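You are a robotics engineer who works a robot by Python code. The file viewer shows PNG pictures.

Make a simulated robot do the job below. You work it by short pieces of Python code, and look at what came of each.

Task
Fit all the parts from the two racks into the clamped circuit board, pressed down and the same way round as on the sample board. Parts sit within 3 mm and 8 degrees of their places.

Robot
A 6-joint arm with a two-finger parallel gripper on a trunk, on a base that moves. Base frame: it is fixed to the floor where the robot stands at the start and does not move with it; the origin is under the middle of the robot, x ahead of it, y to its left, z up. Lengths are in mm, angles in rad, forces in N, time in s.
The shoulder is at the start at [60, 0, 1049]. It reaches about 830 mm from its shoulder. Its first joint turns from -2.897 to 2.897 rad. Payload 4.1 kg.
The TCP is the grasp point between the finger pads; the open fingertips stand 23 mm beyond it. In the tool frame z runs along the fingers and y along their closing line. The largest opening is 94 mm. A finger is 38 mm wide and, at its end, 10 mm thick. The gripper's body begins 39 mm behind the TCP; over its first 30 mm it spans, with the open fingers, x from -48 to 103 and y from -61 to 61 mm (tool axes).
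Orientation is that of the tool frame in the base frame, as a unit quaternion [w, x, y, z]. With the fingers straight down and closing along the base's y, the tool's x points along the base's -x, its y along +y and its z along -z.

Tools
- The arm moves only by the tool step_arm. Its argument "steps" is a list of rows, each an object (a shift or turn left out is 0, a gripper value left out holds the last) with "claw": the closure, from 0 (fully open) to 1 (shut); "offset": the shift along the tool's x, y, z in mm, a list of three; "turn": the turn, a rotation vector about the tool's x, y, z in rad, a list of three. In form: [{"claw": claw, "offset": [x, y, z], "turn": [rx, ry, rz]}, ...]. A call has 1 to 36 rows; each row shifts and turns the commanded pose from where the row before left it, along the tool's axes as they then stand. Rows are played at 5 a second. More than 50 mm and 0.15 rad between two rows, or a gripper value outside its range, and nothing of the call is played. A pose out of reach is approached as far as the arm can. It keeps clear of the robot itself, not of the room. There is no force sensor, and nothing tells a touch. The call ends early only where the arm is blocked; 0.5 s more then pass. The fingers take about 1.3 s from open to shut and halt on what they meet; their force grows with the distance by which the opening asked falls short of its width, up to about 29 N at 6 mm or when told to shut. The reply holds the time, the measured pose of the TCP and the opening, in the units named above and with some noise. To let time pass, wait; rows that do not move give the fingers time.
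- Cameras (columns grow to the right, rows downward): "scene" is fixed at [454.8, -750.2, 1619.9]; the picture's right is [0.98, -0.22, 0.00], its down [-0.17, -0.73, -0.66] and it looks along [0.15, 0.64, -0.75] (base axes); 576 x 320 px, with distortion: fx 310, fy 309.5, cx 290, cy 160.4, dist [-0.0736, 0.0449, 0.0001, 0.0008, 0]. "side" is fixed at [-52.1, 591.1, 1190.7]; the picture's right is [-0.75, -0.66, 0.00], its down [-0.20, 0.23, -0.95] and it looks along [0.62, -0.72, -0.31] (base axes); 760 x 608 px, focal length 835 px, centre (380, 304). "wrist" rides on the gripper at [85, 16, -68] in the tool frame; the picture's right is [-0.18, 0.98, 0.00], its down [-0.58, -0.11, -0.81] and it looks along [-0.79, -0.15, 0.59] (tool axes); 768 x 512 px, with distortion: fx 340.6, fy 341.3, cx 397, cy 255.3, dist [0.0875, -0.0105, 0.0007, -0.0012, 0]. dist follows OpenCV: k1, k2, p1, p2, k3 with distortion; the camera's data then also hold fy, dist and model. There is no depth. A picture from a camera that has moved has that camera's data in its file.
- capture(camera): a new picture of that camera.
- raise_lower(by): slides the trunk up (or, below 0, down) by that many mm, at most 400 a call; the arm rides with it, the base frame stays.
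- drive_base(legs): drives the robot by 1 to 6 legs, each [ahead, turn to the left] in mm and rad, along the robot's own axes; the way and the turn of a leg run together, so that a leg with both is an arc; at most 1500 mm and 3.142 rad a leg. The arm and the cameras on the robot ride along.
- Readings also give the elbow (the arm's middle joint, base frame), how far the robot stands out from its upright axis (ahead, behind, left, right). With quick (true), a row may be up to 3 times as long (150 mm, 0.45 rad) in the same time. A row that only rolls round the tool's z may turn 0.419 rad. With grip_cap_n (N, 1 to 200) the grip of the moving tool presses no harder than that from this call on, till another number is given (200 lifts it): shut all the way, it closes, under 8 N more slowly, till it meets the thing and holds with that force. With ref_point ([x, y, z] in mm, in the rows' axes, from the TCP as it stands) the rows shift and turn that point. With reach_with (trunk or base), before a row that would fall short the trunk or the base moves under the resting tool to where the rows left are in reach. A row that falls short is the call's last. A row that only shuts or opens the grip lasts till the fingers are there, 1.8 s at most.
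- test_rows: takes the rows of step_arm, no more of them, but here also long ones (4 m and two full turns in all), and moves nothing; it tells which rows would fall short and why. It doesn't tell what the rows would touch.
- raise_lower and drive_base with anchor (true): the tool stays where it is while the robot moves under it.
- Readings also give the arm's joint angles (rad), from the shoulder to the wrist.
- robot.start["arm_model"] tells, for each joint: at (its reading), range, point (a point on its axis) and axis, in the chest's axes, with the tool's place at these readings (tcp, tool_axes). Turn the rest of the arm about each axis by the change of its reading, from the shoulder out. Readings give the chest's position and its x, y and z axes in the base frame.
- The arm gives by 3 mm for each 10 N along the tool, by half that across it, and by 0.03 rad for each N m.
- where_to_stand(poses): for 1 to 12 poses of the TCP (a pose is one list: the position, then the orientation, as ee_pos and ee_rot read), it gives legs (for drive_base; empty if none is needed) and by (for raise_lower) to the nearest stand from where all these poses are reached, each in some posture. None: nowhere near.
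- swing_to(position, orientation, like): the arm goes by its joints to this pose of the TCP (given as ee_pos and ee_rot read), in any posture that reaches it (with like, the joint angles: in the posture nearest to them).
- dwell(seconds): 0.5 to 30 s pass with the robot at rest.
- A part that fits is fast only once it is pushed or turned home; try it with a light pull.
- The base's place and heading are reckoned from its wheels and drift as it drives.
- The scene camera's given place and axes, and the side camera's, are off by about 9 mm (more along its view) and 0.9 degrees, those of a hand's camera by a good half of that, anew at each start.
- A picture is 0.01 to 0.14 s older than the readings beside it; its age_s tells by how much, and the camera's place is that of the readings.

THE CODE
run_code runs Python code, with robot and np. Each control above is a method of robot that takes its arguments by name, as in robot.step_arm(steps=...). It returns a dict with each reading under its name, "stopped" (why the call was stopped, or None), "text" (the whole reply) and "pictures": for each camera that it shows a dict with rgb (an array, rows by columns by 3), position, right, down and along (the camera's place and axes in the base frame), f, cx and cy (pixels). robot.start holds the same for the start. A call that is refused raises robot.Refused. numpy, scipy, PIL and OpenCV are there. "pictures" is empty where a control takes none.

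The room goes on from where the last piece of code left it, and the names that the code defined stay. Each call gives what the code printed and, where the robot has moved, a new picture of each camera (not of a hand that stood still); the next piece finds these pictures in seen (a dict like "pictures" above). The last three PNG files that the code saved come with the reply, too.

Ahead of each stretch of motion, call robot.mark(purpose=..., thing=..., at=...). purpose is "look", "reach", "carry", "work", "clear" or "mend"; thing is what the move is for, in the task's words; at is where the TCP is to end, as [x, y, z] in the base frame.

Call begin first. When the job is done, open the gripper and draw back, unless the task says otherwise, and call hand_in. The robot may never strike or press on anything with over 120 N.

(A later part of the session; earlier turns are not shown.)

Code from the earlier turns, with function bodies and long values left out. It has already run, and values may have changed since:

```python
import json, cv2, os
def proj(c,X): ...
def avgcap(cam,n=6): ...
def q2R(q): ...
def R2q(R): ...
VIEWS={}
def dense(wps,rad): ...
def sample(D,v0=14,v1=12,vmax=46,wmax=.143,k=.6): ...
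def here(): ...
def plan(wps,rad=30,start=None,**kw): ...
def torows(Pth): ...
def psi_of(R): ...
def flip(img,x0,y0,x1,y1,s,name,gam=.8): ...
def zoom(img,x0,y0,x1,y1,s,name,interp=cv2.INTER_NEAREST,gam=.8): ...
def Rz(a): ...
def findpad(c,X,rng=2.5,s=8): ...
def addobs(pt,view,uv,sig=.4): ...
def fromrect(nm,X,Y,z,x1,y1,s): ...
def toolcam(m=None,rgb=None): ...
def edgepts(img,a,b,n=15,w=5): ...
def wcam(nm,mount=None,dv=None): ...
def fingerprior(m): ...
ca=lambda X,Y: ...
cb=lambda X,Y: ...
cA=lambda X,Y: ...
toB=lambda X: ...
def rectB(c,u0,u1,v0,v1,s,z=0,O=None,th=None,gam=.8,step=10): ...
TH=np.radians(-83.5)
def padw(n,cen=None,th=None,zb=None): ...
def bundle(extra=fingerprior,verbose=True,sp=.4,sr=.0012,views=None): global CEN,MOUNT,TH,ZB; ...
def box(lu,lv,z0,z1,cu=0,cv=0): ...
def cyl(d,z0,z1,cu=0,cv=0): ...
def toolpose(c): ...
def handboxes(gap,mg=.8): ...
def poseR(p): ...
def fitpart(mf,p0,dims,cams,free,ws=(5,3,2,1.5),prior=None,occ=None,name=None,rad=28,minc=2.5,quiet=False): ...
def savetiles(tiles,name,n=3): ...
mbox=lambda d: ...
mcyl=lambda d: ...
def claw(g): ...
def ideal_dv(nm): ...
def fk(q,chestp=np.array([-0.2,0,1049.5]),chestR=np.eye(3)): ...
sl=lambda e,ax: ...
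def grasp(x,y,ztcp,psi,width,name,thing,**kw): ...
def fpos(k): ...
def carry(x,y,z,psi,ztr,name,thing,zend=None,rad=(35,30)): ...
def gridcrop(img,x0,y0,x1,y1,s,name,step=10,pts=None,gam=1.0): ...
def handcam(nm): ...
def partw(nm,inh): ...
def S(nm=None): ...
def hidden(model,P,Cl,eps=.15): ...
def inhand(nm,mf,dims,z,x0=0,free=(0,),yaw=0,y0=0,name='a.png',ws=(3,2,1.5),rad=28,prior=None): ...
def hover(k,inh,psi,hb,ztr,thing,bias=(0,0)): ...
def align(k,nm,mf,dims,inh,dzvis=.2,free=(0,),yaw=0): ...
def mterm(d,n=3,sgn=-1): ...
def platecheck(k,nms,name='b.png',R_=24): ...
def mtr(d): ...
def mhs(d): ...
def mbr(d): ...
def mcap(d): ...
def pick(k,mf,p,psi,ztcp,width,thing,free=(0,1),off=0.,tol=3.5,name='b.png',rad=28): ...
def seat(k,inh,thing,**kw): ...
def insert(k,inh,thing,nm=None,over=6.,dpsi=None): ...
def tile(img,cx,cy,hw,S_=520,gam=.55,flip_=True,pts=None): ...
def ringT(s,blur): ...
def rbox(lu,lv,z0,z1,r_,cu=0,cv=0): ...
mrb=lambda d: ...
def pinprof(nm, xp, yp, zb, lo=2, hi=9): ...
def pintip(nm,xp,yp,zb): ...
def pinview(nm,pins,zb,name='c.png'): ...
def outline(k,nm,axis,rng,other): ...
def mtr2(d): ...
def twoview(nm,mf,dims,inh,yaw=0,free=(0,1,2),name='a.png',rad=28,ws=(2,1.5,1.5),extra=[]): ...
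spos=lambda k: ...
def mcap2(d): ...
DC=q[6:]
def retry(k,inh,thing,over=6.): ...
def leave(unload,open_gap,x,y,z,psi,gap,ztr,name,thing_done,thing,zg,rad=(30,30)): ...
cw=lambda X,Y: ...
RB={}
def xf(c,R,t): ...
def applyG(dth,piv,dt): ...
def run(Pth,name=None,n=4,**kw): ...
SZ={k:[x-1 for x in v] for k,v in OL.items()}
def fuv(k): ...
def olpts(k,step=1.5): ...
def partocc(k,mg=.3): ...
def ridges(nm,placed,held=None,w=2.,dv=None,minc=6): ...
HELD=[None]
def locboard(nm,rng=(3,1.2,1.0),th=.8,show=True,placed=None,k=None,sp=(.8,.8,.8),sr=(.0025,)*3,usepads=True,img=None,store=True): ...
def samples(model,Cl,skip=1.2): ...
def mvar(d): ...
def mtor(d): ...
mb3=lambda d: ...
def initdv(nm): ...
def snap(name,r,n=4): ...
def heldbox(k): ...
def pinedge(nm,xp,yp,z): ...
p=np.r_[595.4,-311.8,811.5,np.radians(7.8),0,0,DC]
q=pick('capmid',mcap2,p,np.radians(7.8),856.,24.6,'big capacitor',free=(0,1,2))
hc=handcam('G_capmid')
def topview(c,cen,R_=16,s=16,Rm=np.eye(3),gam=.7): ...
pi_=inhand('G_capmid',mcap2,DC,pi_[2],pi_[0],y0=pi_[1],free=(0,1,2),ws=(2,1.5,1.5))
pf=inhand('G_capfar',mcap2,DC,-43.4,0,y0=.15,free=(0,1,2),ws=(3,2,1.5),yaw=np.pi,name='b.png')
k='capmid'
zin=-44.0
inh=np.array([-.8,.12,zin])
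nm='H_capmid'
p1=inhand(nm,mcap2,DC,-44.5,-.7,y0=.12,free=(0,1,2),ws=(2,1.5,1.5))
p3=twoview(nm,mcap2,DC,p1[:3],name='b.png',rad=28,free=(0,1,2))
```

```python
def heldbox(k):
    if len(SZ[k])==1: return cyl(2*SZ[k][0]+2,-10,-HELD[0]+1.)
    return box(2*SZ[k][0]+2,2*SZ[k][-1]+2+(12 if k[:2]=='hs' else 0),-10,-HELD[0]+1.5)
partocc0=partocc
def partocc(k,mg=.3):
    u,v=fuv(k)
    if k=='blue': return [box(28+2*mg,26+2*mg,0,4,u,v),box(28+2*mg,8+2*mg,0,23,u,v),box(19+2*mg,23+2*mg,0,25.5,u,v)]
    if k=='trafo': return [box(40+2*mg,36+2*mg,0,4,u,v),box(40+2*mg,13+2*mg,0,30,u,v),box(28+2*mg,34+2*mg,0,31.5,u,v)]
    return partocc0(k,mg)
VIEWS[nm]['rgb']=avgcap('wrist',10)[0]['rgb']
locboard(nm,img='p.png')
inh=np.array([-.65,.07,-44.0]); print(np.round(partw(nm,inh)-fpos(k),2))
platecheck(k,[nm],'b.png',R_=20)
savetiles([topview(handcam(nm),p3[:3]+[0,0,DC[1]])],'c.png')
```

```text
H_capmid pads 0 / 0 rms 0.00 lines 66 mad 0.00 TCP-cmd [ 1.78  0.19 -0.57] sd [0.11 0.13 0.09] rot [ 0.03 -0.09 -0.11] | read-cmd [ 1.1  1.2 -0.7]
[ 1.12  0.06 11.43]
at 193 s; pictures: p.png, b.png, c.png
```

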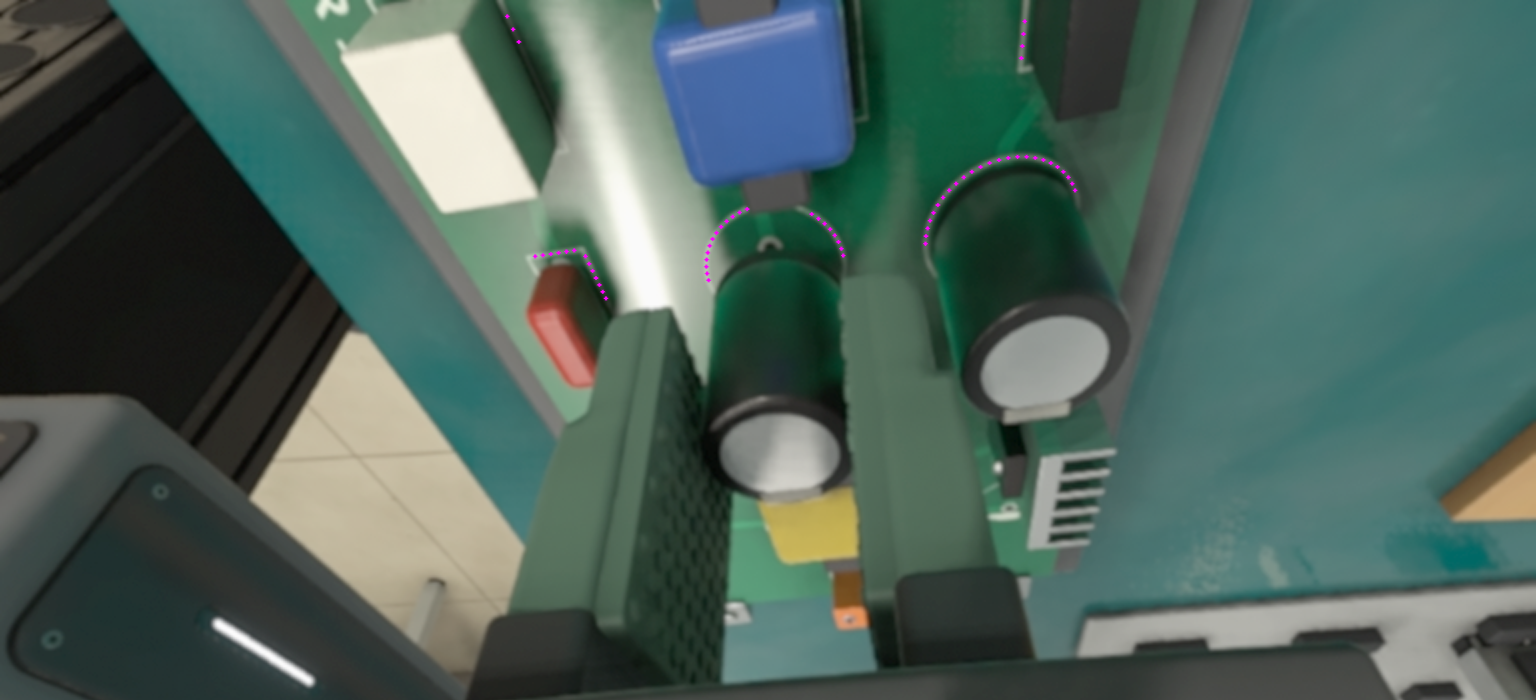

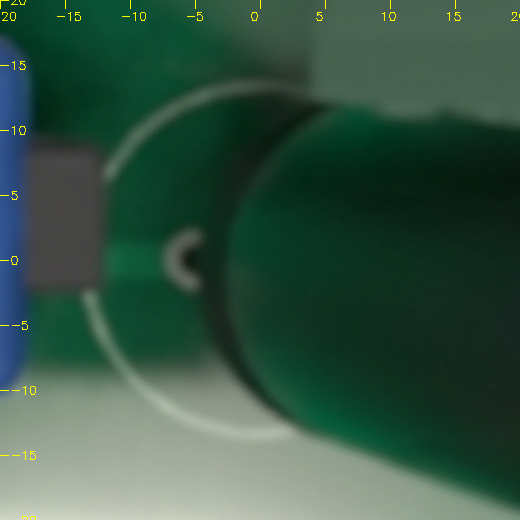

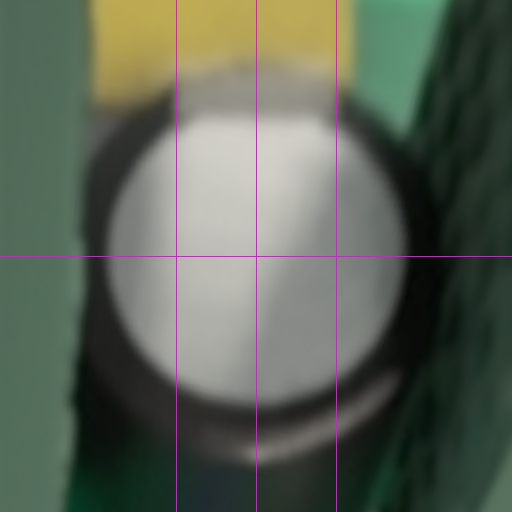

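```python
un=seat('capmid',inh,'big capacitor',over=6.5); print(un)
_=inhand('P_capmid',mcap2,DC,-44.5,-.6,y0=.07,free=(0,1,2),ws=(2,1.5,1.5))
```

```text
rows 4 t 194.1 cmd [437.67 -91.86 868.87  -1.45   0.83] err [1.  0.6 1.8] rot err deg [0.   0.   0.04] gap 23.5 stopped None
D_capmid pads 0 / 0 rms 0.00 lines 62 mad 0.02 TCP-cmd [1.77 0.07 1.7 ] sd [0.1  0.1  0.08] rot [ 0.1  -0.03 -0.2 ] | read-cmd [1.  0.6 1.8]
 pins in? [-0.07 -0.07  3.77]
rows 3 t 194.8 cmd [437.67 -91.86 860.87  -1.45   0.83] err [1.7 1.2 6.1] rot err deg [ 0.09 -0.08  0.04] gap 23.5 stopped None
P_capmid pads 0 / 0 rms 0.00 lines 56 mad 0.02 TCP-cmd [1.73 0.23 5.81] sd [0.09 0.09 0.07] rot [ 0.14 -0.07 -0.18] | read-cmd [1.7 1.2 6.1]
 pressed [-0.07  0.13 -0.12]
6.3844972018575845
fit pos [ -0.84   0.11 -44.3 ] yaw 0.00 tilt [0. 0.] dims [24.42 36.26 18.56 12.25] n [82] med res 0.26
at 195 s; pictures: scene, wrist, side, p.png, a.png
```

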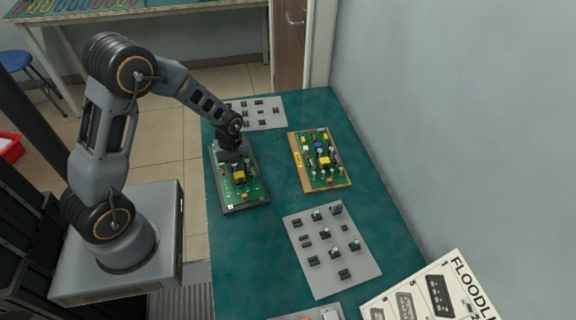

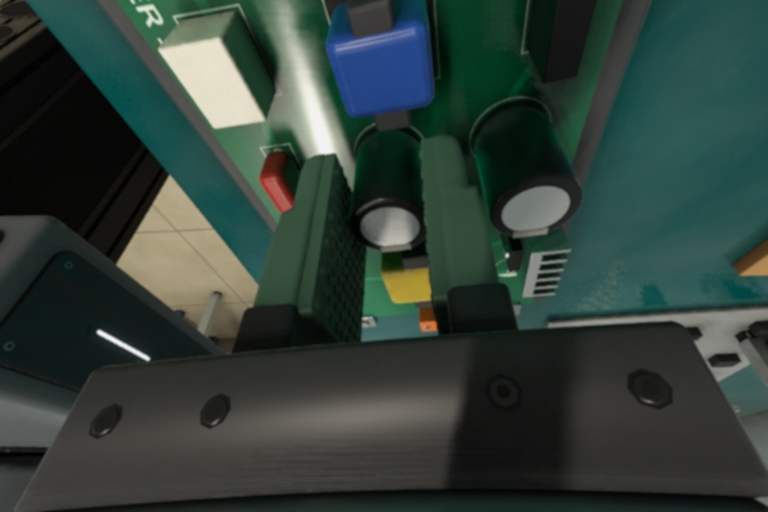

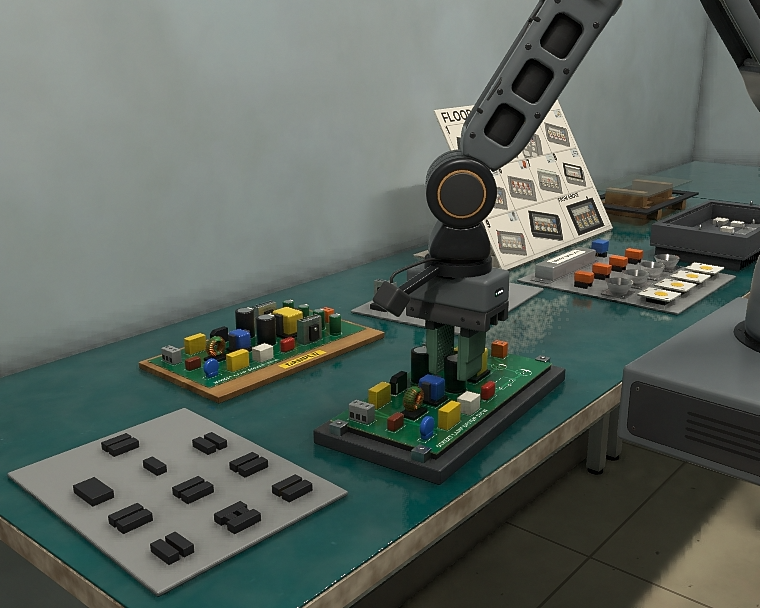

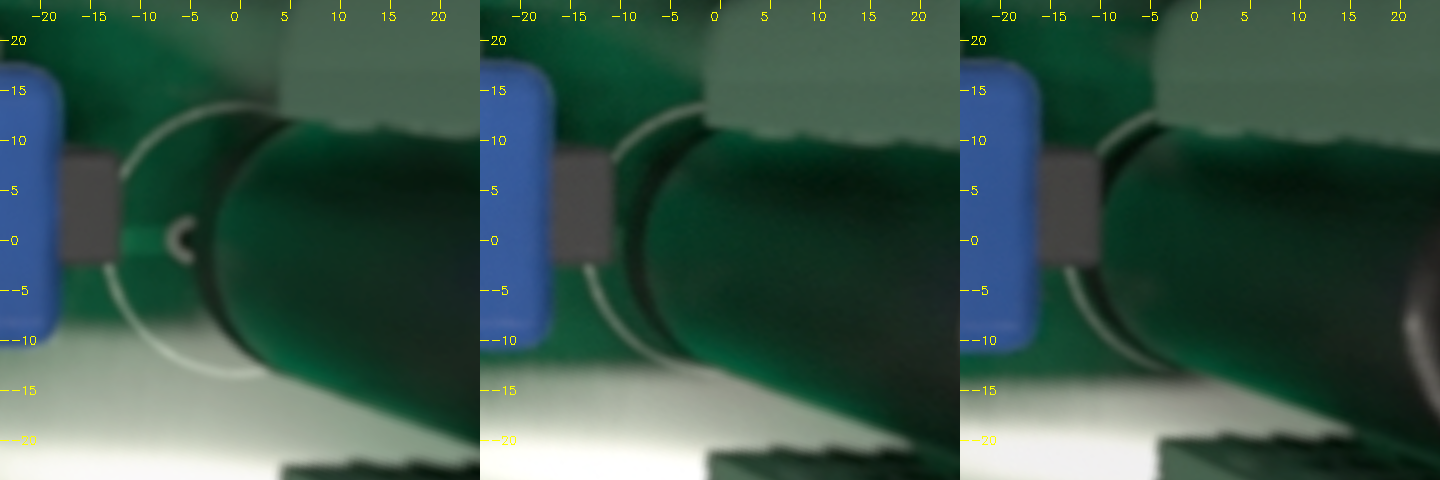

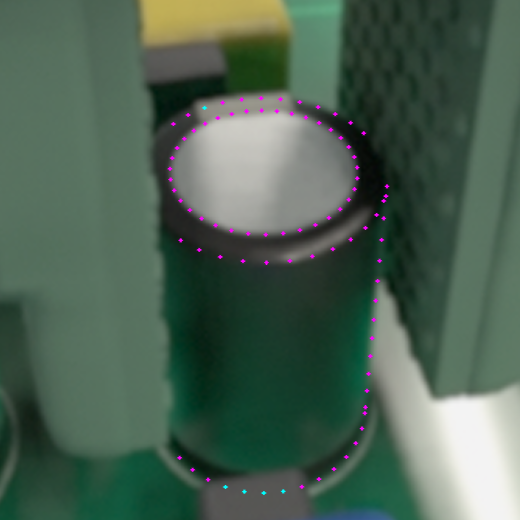

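```python
DG=[15.7,26.2,11.9,7.8]
GP={}
for g_,views,yaw in [('gA',['A_capmid'],np.pi),('gB',['A_var'],0),('gC',['G_red'],np.pi),('gD',['G_toroid'],0)]:
    p=fitpart(mcap2,[RB[g_][0],RB[g_][1],811.3,np.radians(7.8)+yaw,0,0],DG,[wcam(n) for n in views],(0,1),ws=(6,4,2,1.5),name=None,rad=20,quiet=True)
    p=fitpart(mcap2,p[:6],DG,[wcam(n) for n in views],(0,1,6,7,8)+((3,9) if yaw else ()),ws=(2,1.5),name=None,rad=20); GP[g_]=(p,fitpart.tiles[0])
savetiles([v[1] for v in GP.values()],'a.png',n=2)
```

```text
fit pos [ 657.1  -303.19  811.3 ] yaw 187.99 tilt [0. 0.] dims [15.4  26.54 11.82  8.14] n [129] med res 0.23
fit pos [ 664.11 -366.6   811.3 ] yaw 7.80 tilt [0. 0.] dims [15.37 25.98 11.66  7.8 ] n [113] med res 0.23
code54:11: RuntimeWarning: invalid value encountered in sqrt
  R_=d[0]/2; w=d[3]/2; x=np.sqrt((R_+.15)**2-w*w)
fit pos [ 674.32 -425.39  811.3 ] yaw 186.87 tilt [0. 0.] dims [15.72 26.6  11.79  8.02] n [125] med res 0.21
fit pos [ 737.79 -420.06  811.3 ] yaw 7.80 tilt [0. 0.] dims [15.86 26.74 11.97  7.8 ] n [115] med res 0.24
at 195 s; pictures: a.png
```

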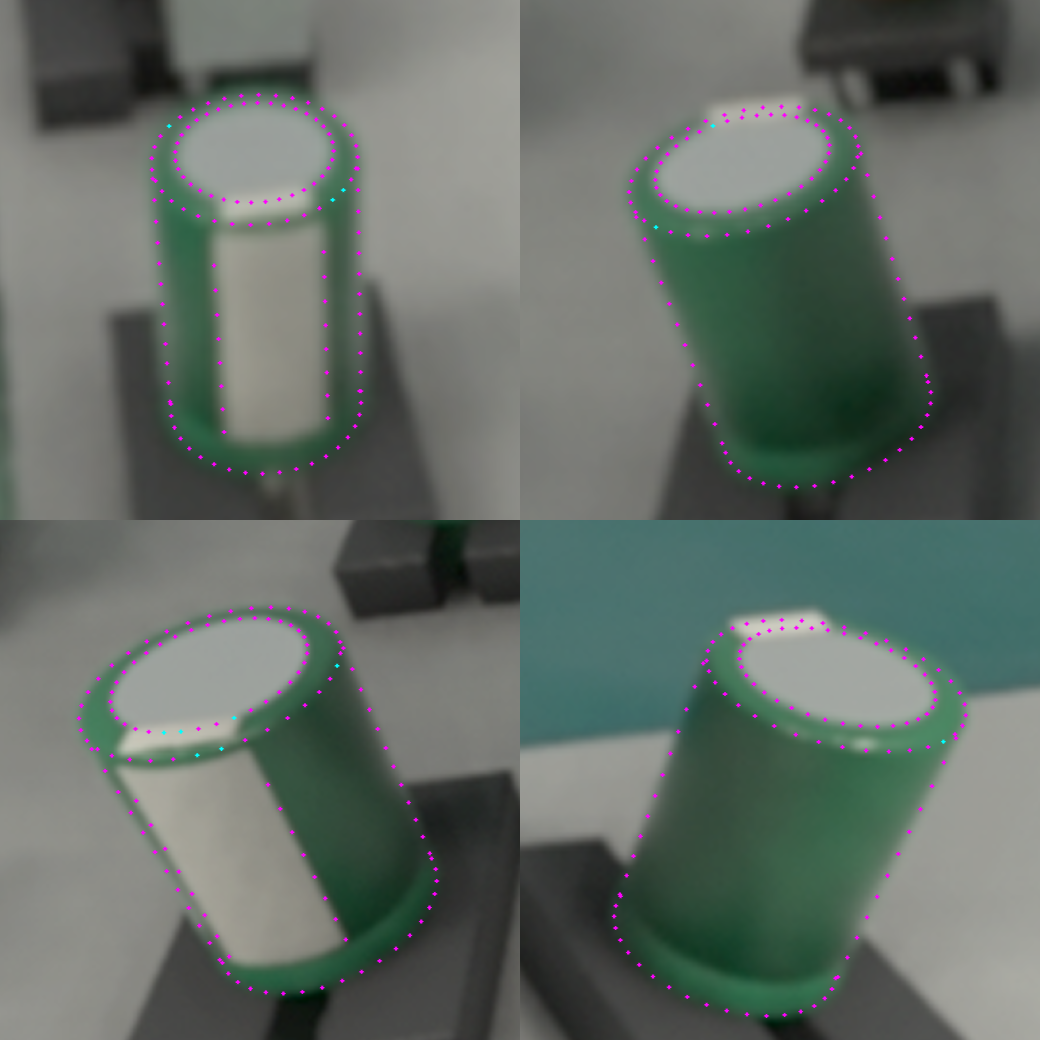

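```python
DG=[15.6,26.5,11.8,8.1]; PSR=np.radians(7.8)
r=leave(un,29,663.6,-365.6,882,PSR,29,915,'A_g2','big capacitor','green capacitor',848)
c=wcam('A_g2'); print(np.round(toolpose(c)[1],2))
pg=fitpart(mcap2,[664.5,-365,811.4,PSR,0,0],DG,[c],(0,1),ws=(6,4,2,1.5),rad=20)
pg=fitpart(mcap2,pg[:6],DG,[c],(0,1,2),ws=(2,1.5),name='b.png',rad=20)
savetiles([topview(c,pg[:3]+[0,0,DG[1]],R_=10,s=26,Rm=Rz(PSR))],'c.png')
```

```text
rows 2 t 195.9 cmd [437.67 -91.86 867.25  -1.45   0.69] err [ 0.9  0.3 -0.7] rot err deg [0.08 0.09 0.04] gap 28.8 stopped None
rows 14 t 199.2 cmd [ 663.6  -365.6   882.      0.14    0.69] err [ 1.2  0.6 -0.7] rot err deg [-0.22 -0.13  0.03] gap 28.8 stopped None
[ 664.4  -365.3   880.82]
fit pos [ 664.58 -364.36  811.4 ] yaw 7.80 tilt [0. 0.] dims [15.6 26.5 11.8  8.1] n [113] med res 0.14
fit pos [ 664.62 -364.36  811.34] yaw 7.80 tilt [0. 0.] dims [15.6 26.5 11.8  8.1] n [113] med res 0.13
at 199 s; pictures: scene, wrist, side, b.png, c.png
```

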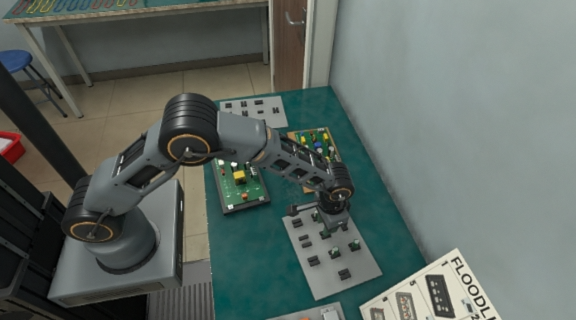

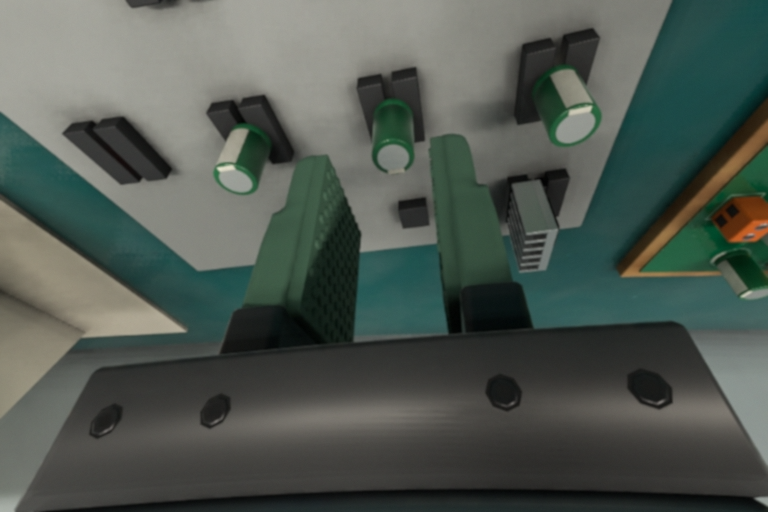

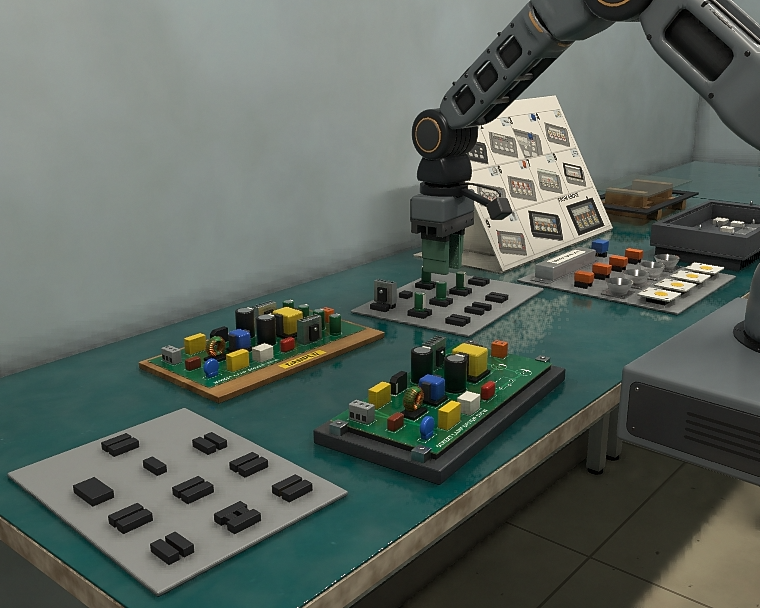

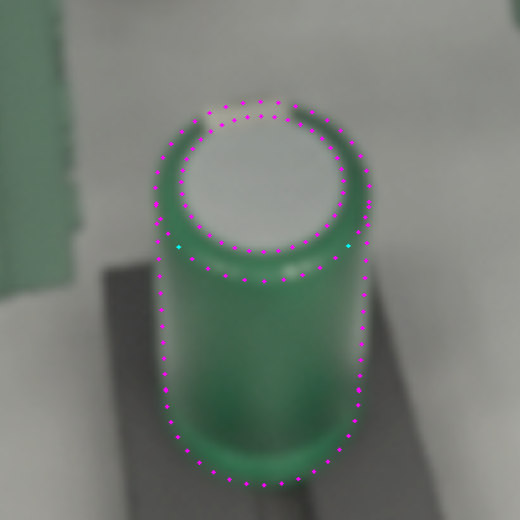

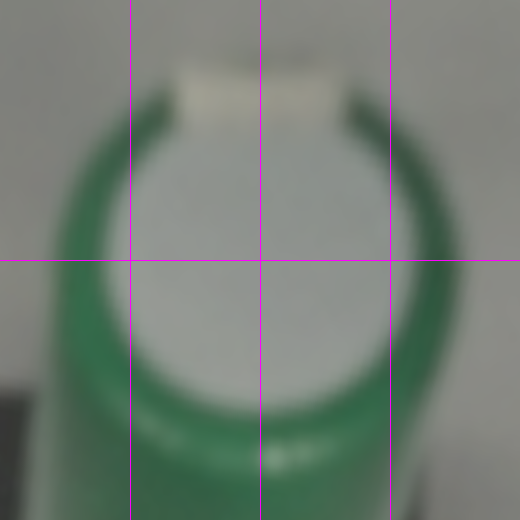

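```python
q=pick('g2',mcap2,np.r_[pg[:6],DG],PSR,848.,15.8,'green capacitor',free=(0,1,2),off=-1.1,rad=20)
pi_=inhand('G_g2',mcap2,DG,-35.6,-1.1,y0=.1,free=(0,1),ws=(5,3,2,1.5),rad=20)
pi_=inhand('G_g2',mcap2,DG,pi_[2],pi_[0],y0=pi_[1],free=(0,1,2),ws=(2,1.5,1.5),rad=20)
savetiles([topview(handcam('G_g2'),pi_[:3]+[0,0,DG[1]],R_=10,s=26)],'c.png')
```

```text
fit pos [ 664.65 -364.36  811.3 ] yaw 7.80 tilt [0. 0.] dims [15.6 26.5 11.8  8.1] n [113] med res 0.14
part - TCP [0.25 0.94]
rows 5 t 201.0 cmd [ 664.94 -364.51  848.      0.14    0.93] err [ 2.6  1.3 -1.3] rot err deg [-0.11 -0.01  0.14] gap 14.5 stopped None
fit pos [ -1.68   0.21 -35.6 ] yaw 0.00 tilt [0. 0.] dims [15.6 26.5 11.8  8.1] n [63] med res 0.19
fit pos [ -1.27   0.08 -35.99] yaw 0.00 tilt [0. 0.] dims [15.6 26.5 11.8  8.1] n [65] med res 0.23
at 201 s; pictures: scene, wrist, side, b.png, a.png, c.png
```

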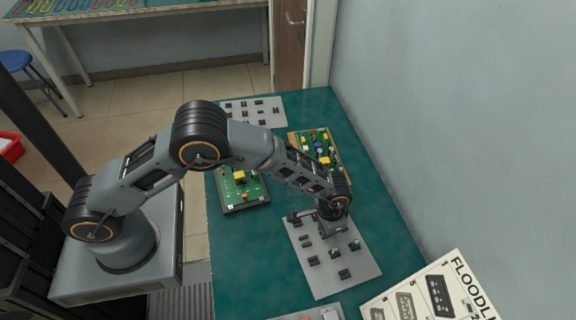

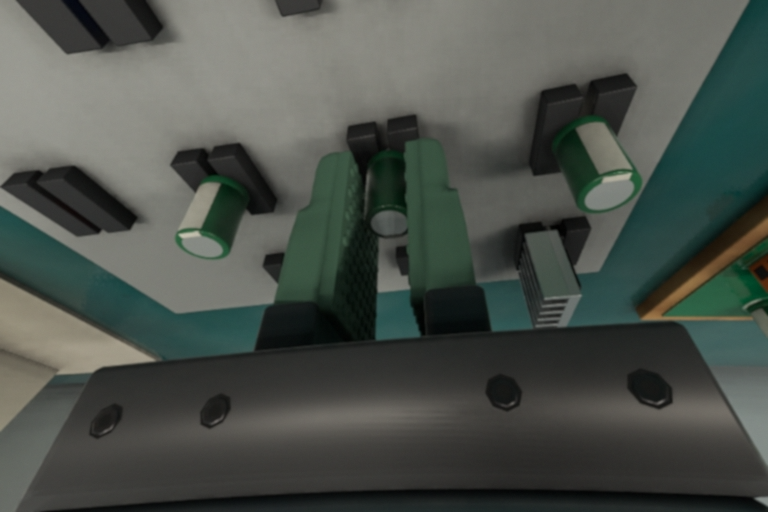

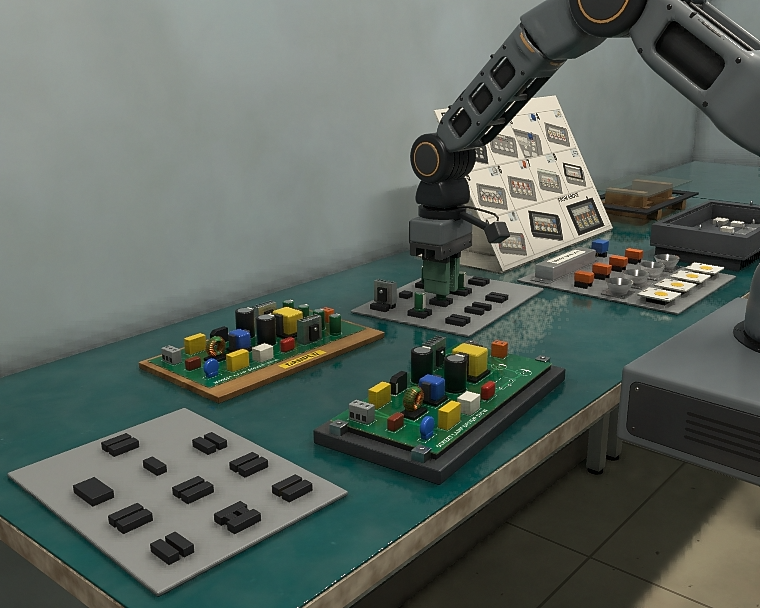

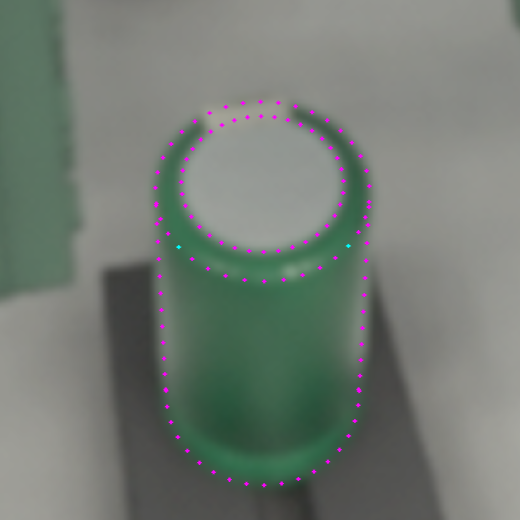

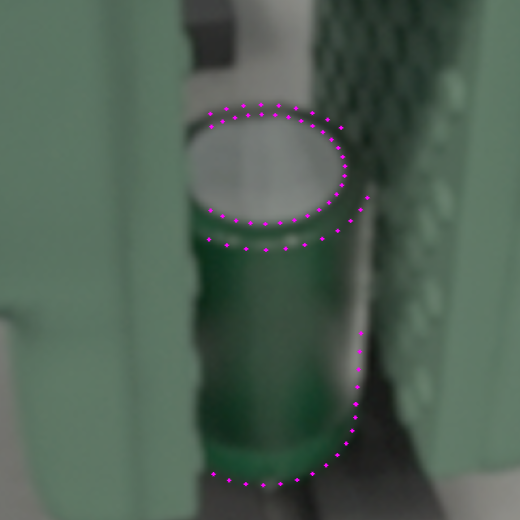

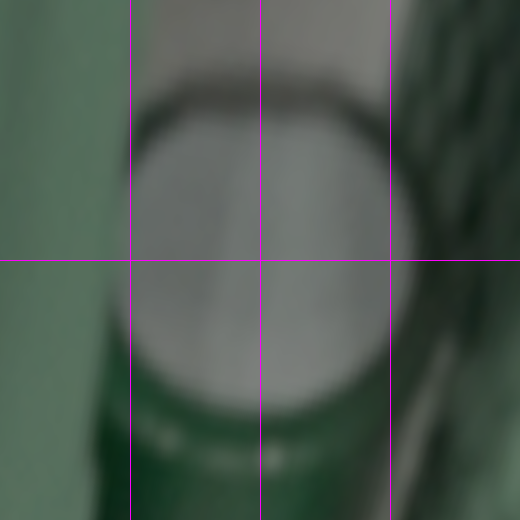

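```python
k='g2'; zin=-35.5; HELD[0]=zin; inh=np.array([-1.35,.1,zin]); nm='H_g2'
r=hover(k,inh,TH,13,913,'green capacitor',bias=(1.3,.2))
VIEWS[nm]['rgb']=avgcap('wrist',10)[0]['rgb']; locboard(nm,img='p.png')
p1=inhand(nm,mcap2,DG,-36,-1.3,y0=.1,free=(0,1,2),ws=(2,1.5,1.5),rad=20)
pinview(nm,[(p1[0]-3.75,p1[1])],p1[2]+.5)
```

```text
rows 15 t 204.4 cmd [ 437.21 -177.31  871.3    -1.45    0.93] err [ 0.7  1.1 -0.8] rot err deg [-0.02  0.32  0.15] gap 14.5 stopped None
H_g2 pads 6 / 6 rms 0.18 lines 77 mad 0.10 TCP-cmd [ 1.57 -0.36 -0.86] sd [0.08 0.1  0.06] rot [-0.16  0.23 -0.13] | read-cmd [ 0.7  1.1 -0.8]
part vs footprint [ 0.14 -0.66 12.14]
H_g2 pads 6 / 6 rms 0.18 lines 78 mad 0.11 TCP-cmd [ 1.57 -0.37 -0.87] sd [0.07 0.1  0.06] rot [-0.15  0.23 -0.12] | read-cmd [ 0.7  1.1 -0.8]
fit pos [  0.13  -0.29 -37.21] yaw 0.00 tilt [0. 0.] dims [15.6 26.5 11.8  8.1] n [64] med res 0.25
at 204 s; pictures: scene, wrist, side, p.png, a.png, c.png
```

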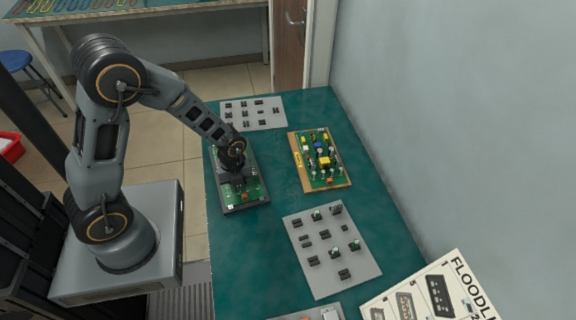

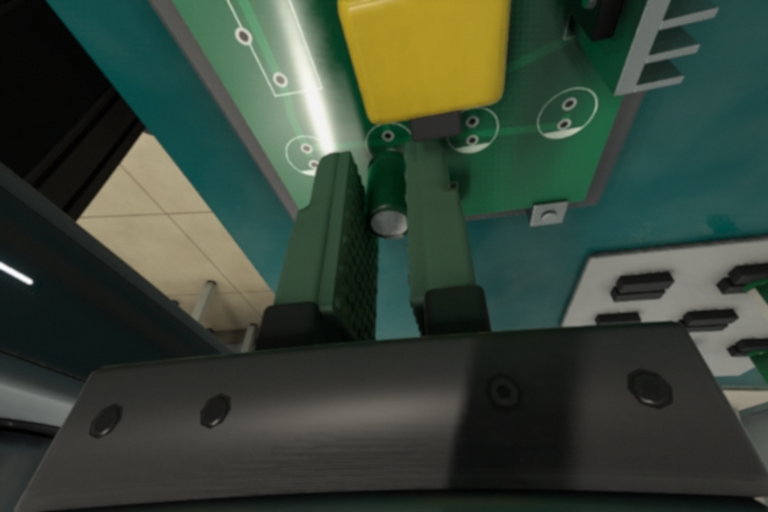

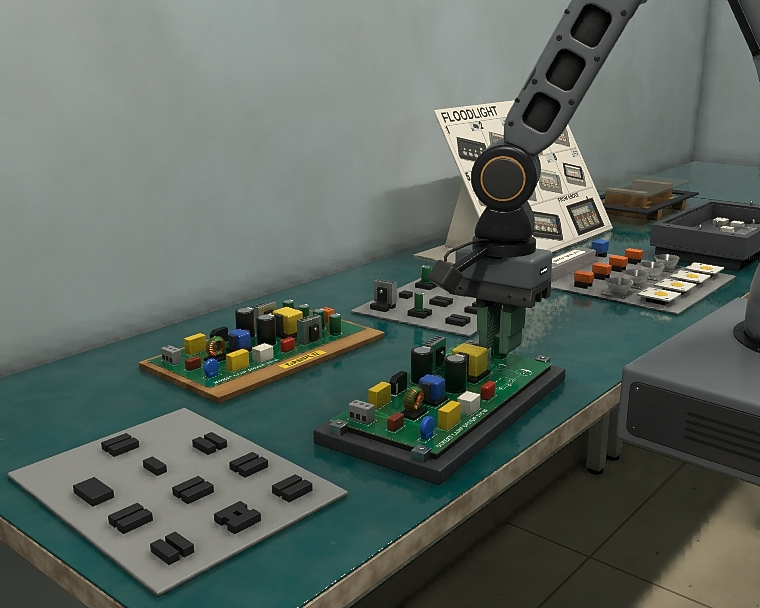

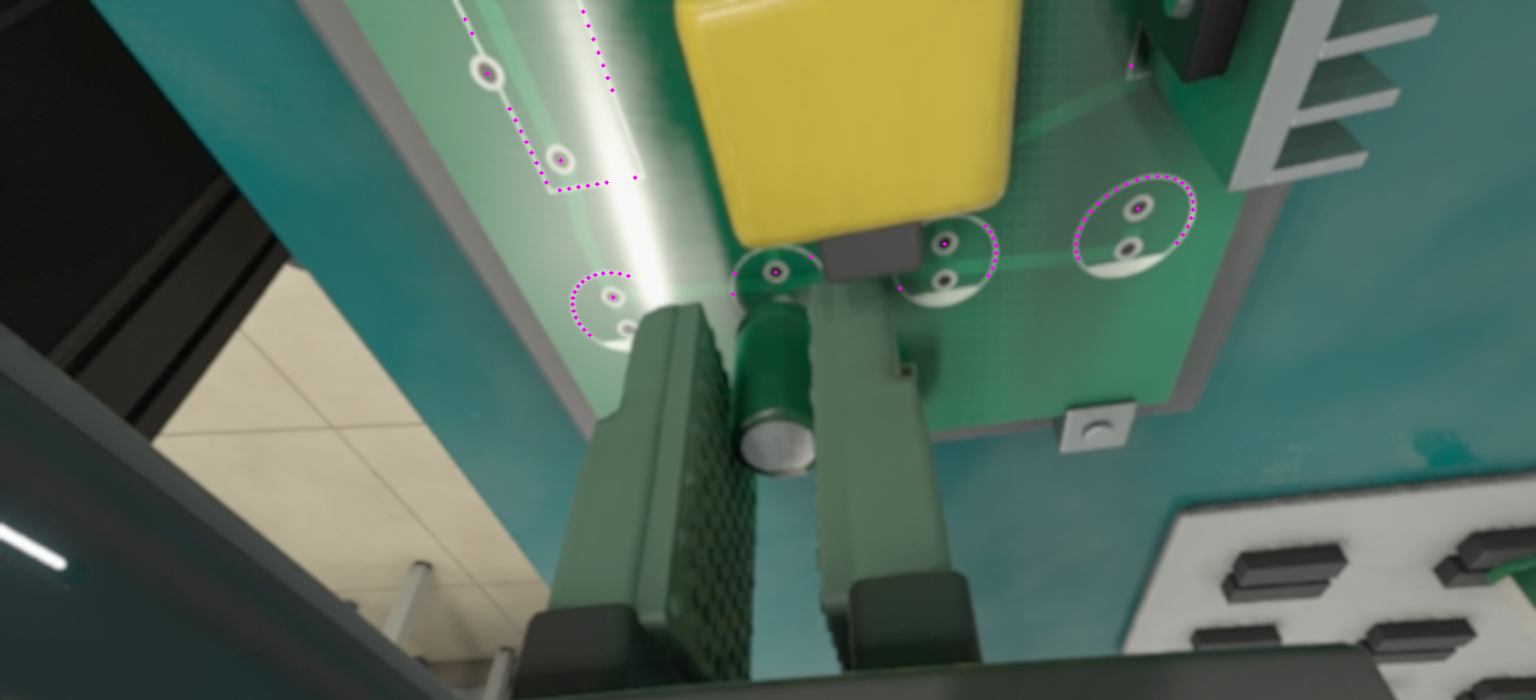

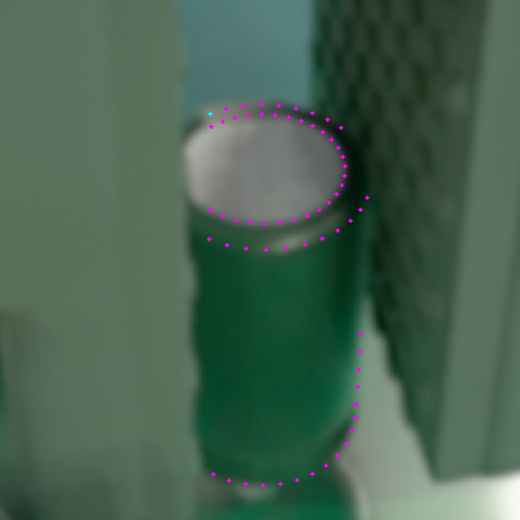

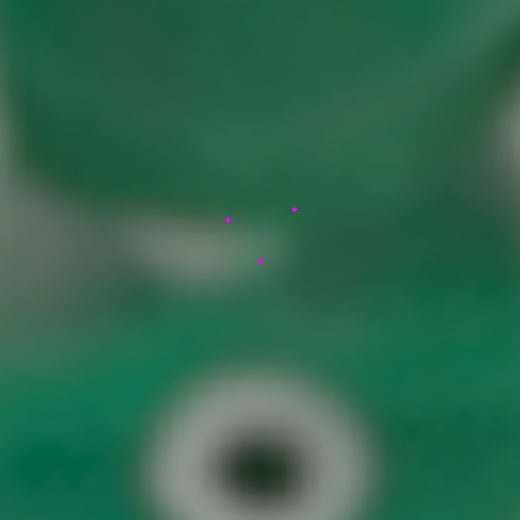

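```python
for z0 in(-35.6,-36.):
    p1=inhand(nm,mcap2,DG,z0,-1.5,y0=.1,free=(0,1),ws=(2,1.5,1.5),rad=20,name=None)
p3=twoview(nm,mcap2,DG,[-1.4,.1,-35.8],name='b.png',rad=22,free=(0,1,2))
p4=twoview(nm,mcap2,DG,[-1.4,.1,-35.8],name='a.png',rad=22,free=(0,2))
```

```text
fit pos [ -1.57   0.24 -35.6 ] yaw 0.00 tilt [0. 0.] dims [15.6 26.5 11.8  8.1] n [63] med res 0.33
fit pos [ -1.14   0.11 -36.  ] yaw 0.00 tilt [0. 0.] dims [15.6 26.5 11.8  8.1] n [63] med res 0.30
fit pos [ -1.31   0.19 -35.85] yaw 0.00 tilt [0. 0.] dims [15.6 26.5 11.8  8.1] n [63, 61] med res 0.26
fit pos [ -1.23   0.1  -35.93] yaw 0.00 tilt [0. 0.] dims [15.6 26.5 11.8  8.1] n [63, 61] med res 0.23
at 204 s; pictures: b.png, a.png
```

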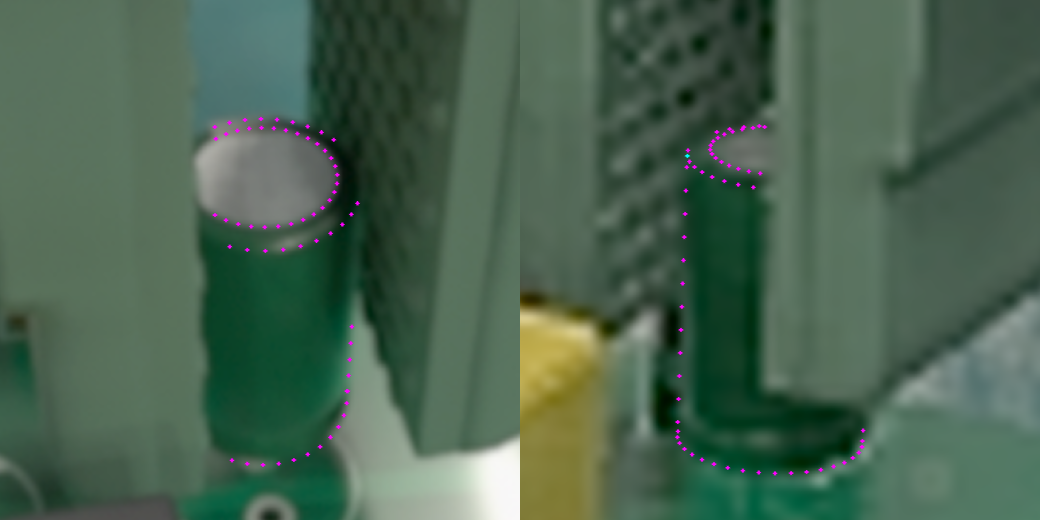

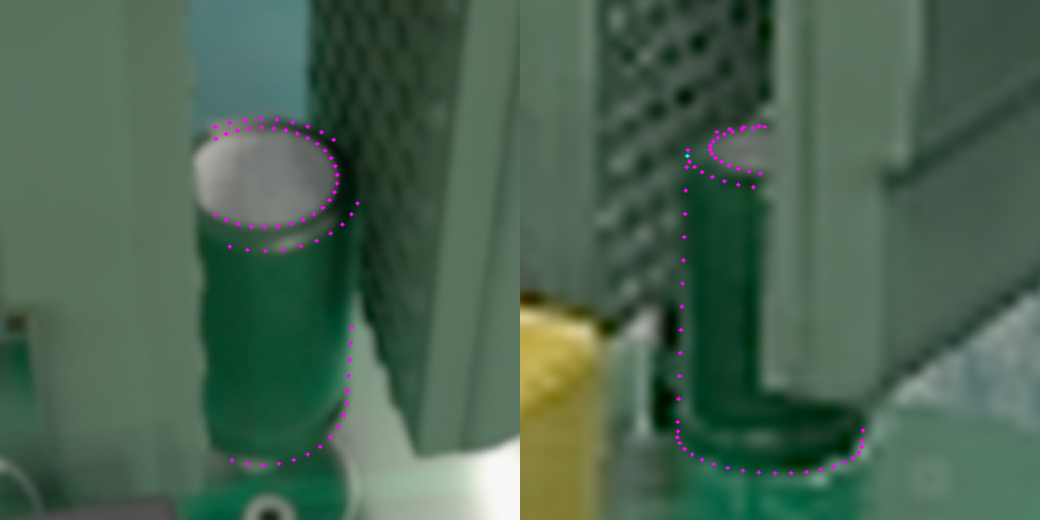

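```python
inh=np.array([-1.3,.13,-35.3]); print(np.round(partw(nm,inh)-fpos(k),2))
un=seat('g2',inh,'green capacitor',over=6.5); print(un)
_=inhand('P_g2',mcap2,DG,-35.9,-1.27,y0=.13,free=(1,2),ws=(2,1.5,1.5),rad=20)
```

```text
[ 0.17 -0.71 12.33]
rows 4 t 205.6 cmd [ 437.04 -176.6   860.47   -1.45    0.93] err [1.8 0.7 1.3] rot err deg [0.07 0.25 0.12] gap 14.5 stopped None
D_g2 pads 4 / 4 rms 0.22 lines 78 mad 0.10 TCP-cmd [ 1.57 -0.36  1.27] sd [0.06 0.08 0.05] rot [-0.01  0.15 -0.19] | read-cmd [1.8 0.7 1.3]
 pins in? [0.04 0.11 3.64]
rows 3 t 206.3 cmd [ 437.04 -176.6   852.47   -1.45    0.93] err [1.2 0.1 7.2] rot err deg [0.07 0.25 0.12] gap 14.5 stopped None
P_g2 pads 3 / 3 rms 0.23 lines 81 mad 0.02 TCP-cmd [ 1.47 -0.27  5.63] sd [0.06 0.07 0.05] rot [-0.01  0.04 -0.18] | read-cmd [1.2 0.1 7.2]
 pressed [0.01 0.19 0.  ]
6.504527487244218
fit pos [ -1.27   0.09 -35.92] yaw 0.00 tilt [0. 0.] dims [15.6 26.5 11.8  8.1] n [63] med res 0.22
at 206 s; pictures: scene, wrist, side, p.png, a.png
```

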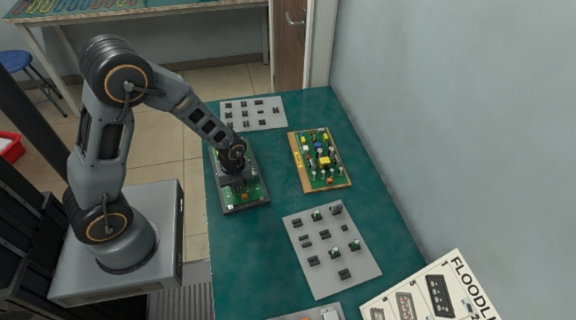

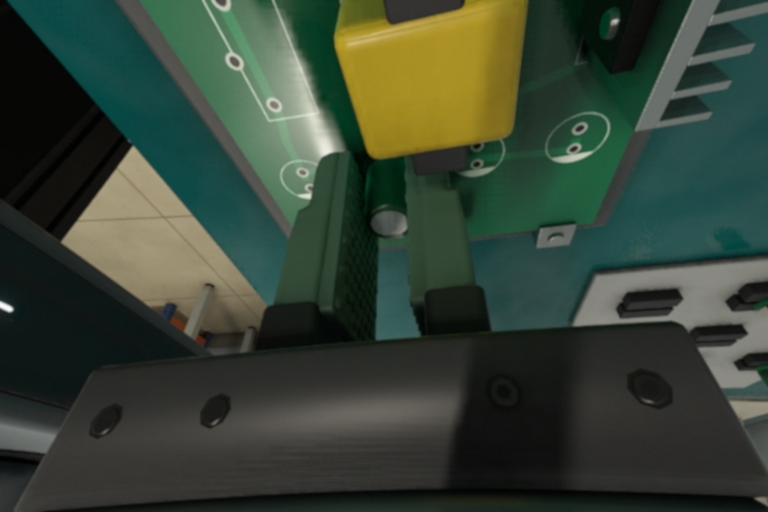

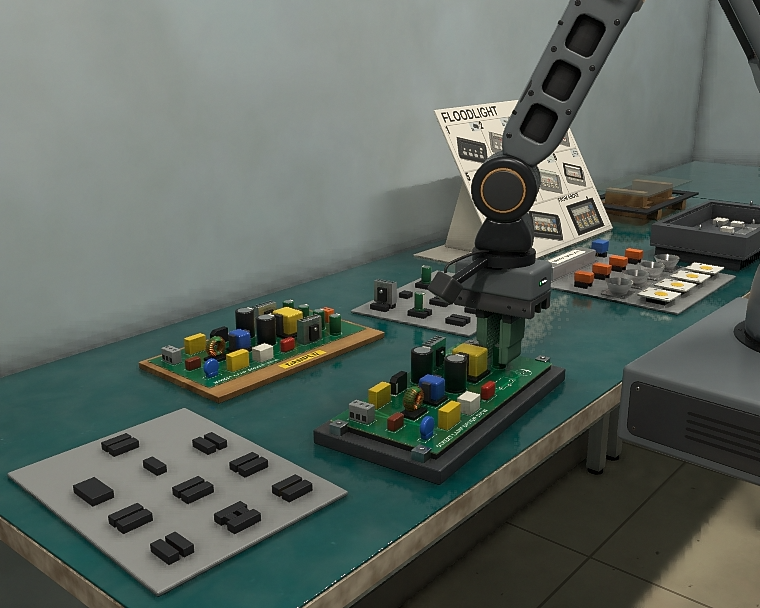

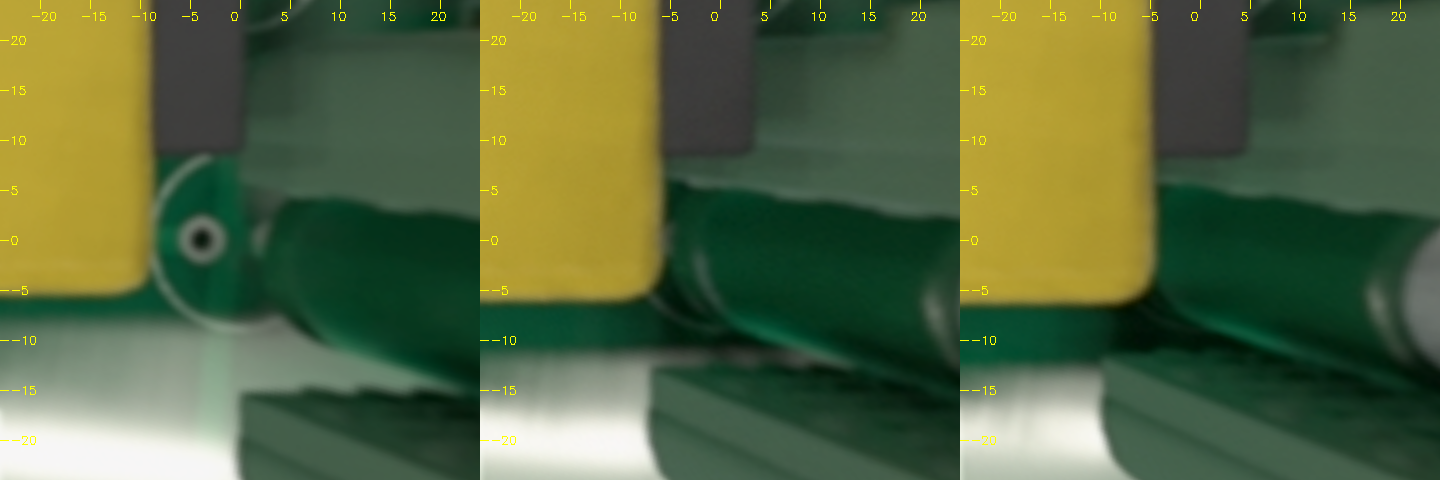

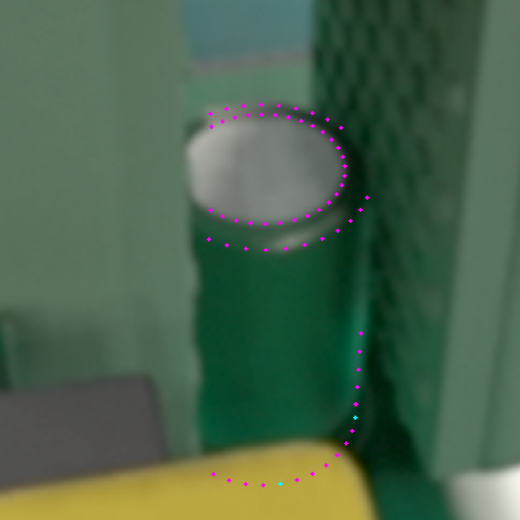

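```python
r=leave(un,27,736.6,-419.8,882,PSR,27,912,'A_g1','green capacitor','green capacitor',848)
c=wcam('A_g1'); print(np.round(toolpose(c)[1],2))
pg=fitpart(mcap2,[737.5,-419.3,811.4,PSR,0,0],DG,[c],(0,1),ws=(6,4,2,1.5),rad=20)
pg=fitpart(mcap2,pg[:6],DG,[c],(0,1,2),ws=(2,1.5),name='b.png',rad=20)
savetiles([topview(c,pg[:3]+[0,0,DG[1]],R_=10,s=26,Rm=Rz(PSR))],'c.png')
```

```text
rows 2 t 207.4 cmd [ 437.04 -176.6   858.97   -1.45    0.71] err [1.2 0.2 0.7] rot err deg [0.07 0.25 0.12] gap 26.6 stopped None
rows 15 t 210.8 cmd [ 736.6  -419.8   882.      0.14    0.71] err [ 1.4  0.8 -0.9] rot err deg [-0.12  0.11  0.27] gap 26.6 stopped None
[ 737.4  -419.5   881.66]
fit pos [ 737.63 -418.35  811.4 ] yaw 7.80 tilt [0. 0.] dims [15.6 26.5 11.8  8.1] n [86] med res 0.57
fit pos [ 738.89 -418.48  809.42] yaw 7.80 tilt [0. 0.] dims [15.6 26.5 11.8  8.1] n [83] med res 0.56
at 211 s; pictures: scene, wrist, side, b.png, c.png
```

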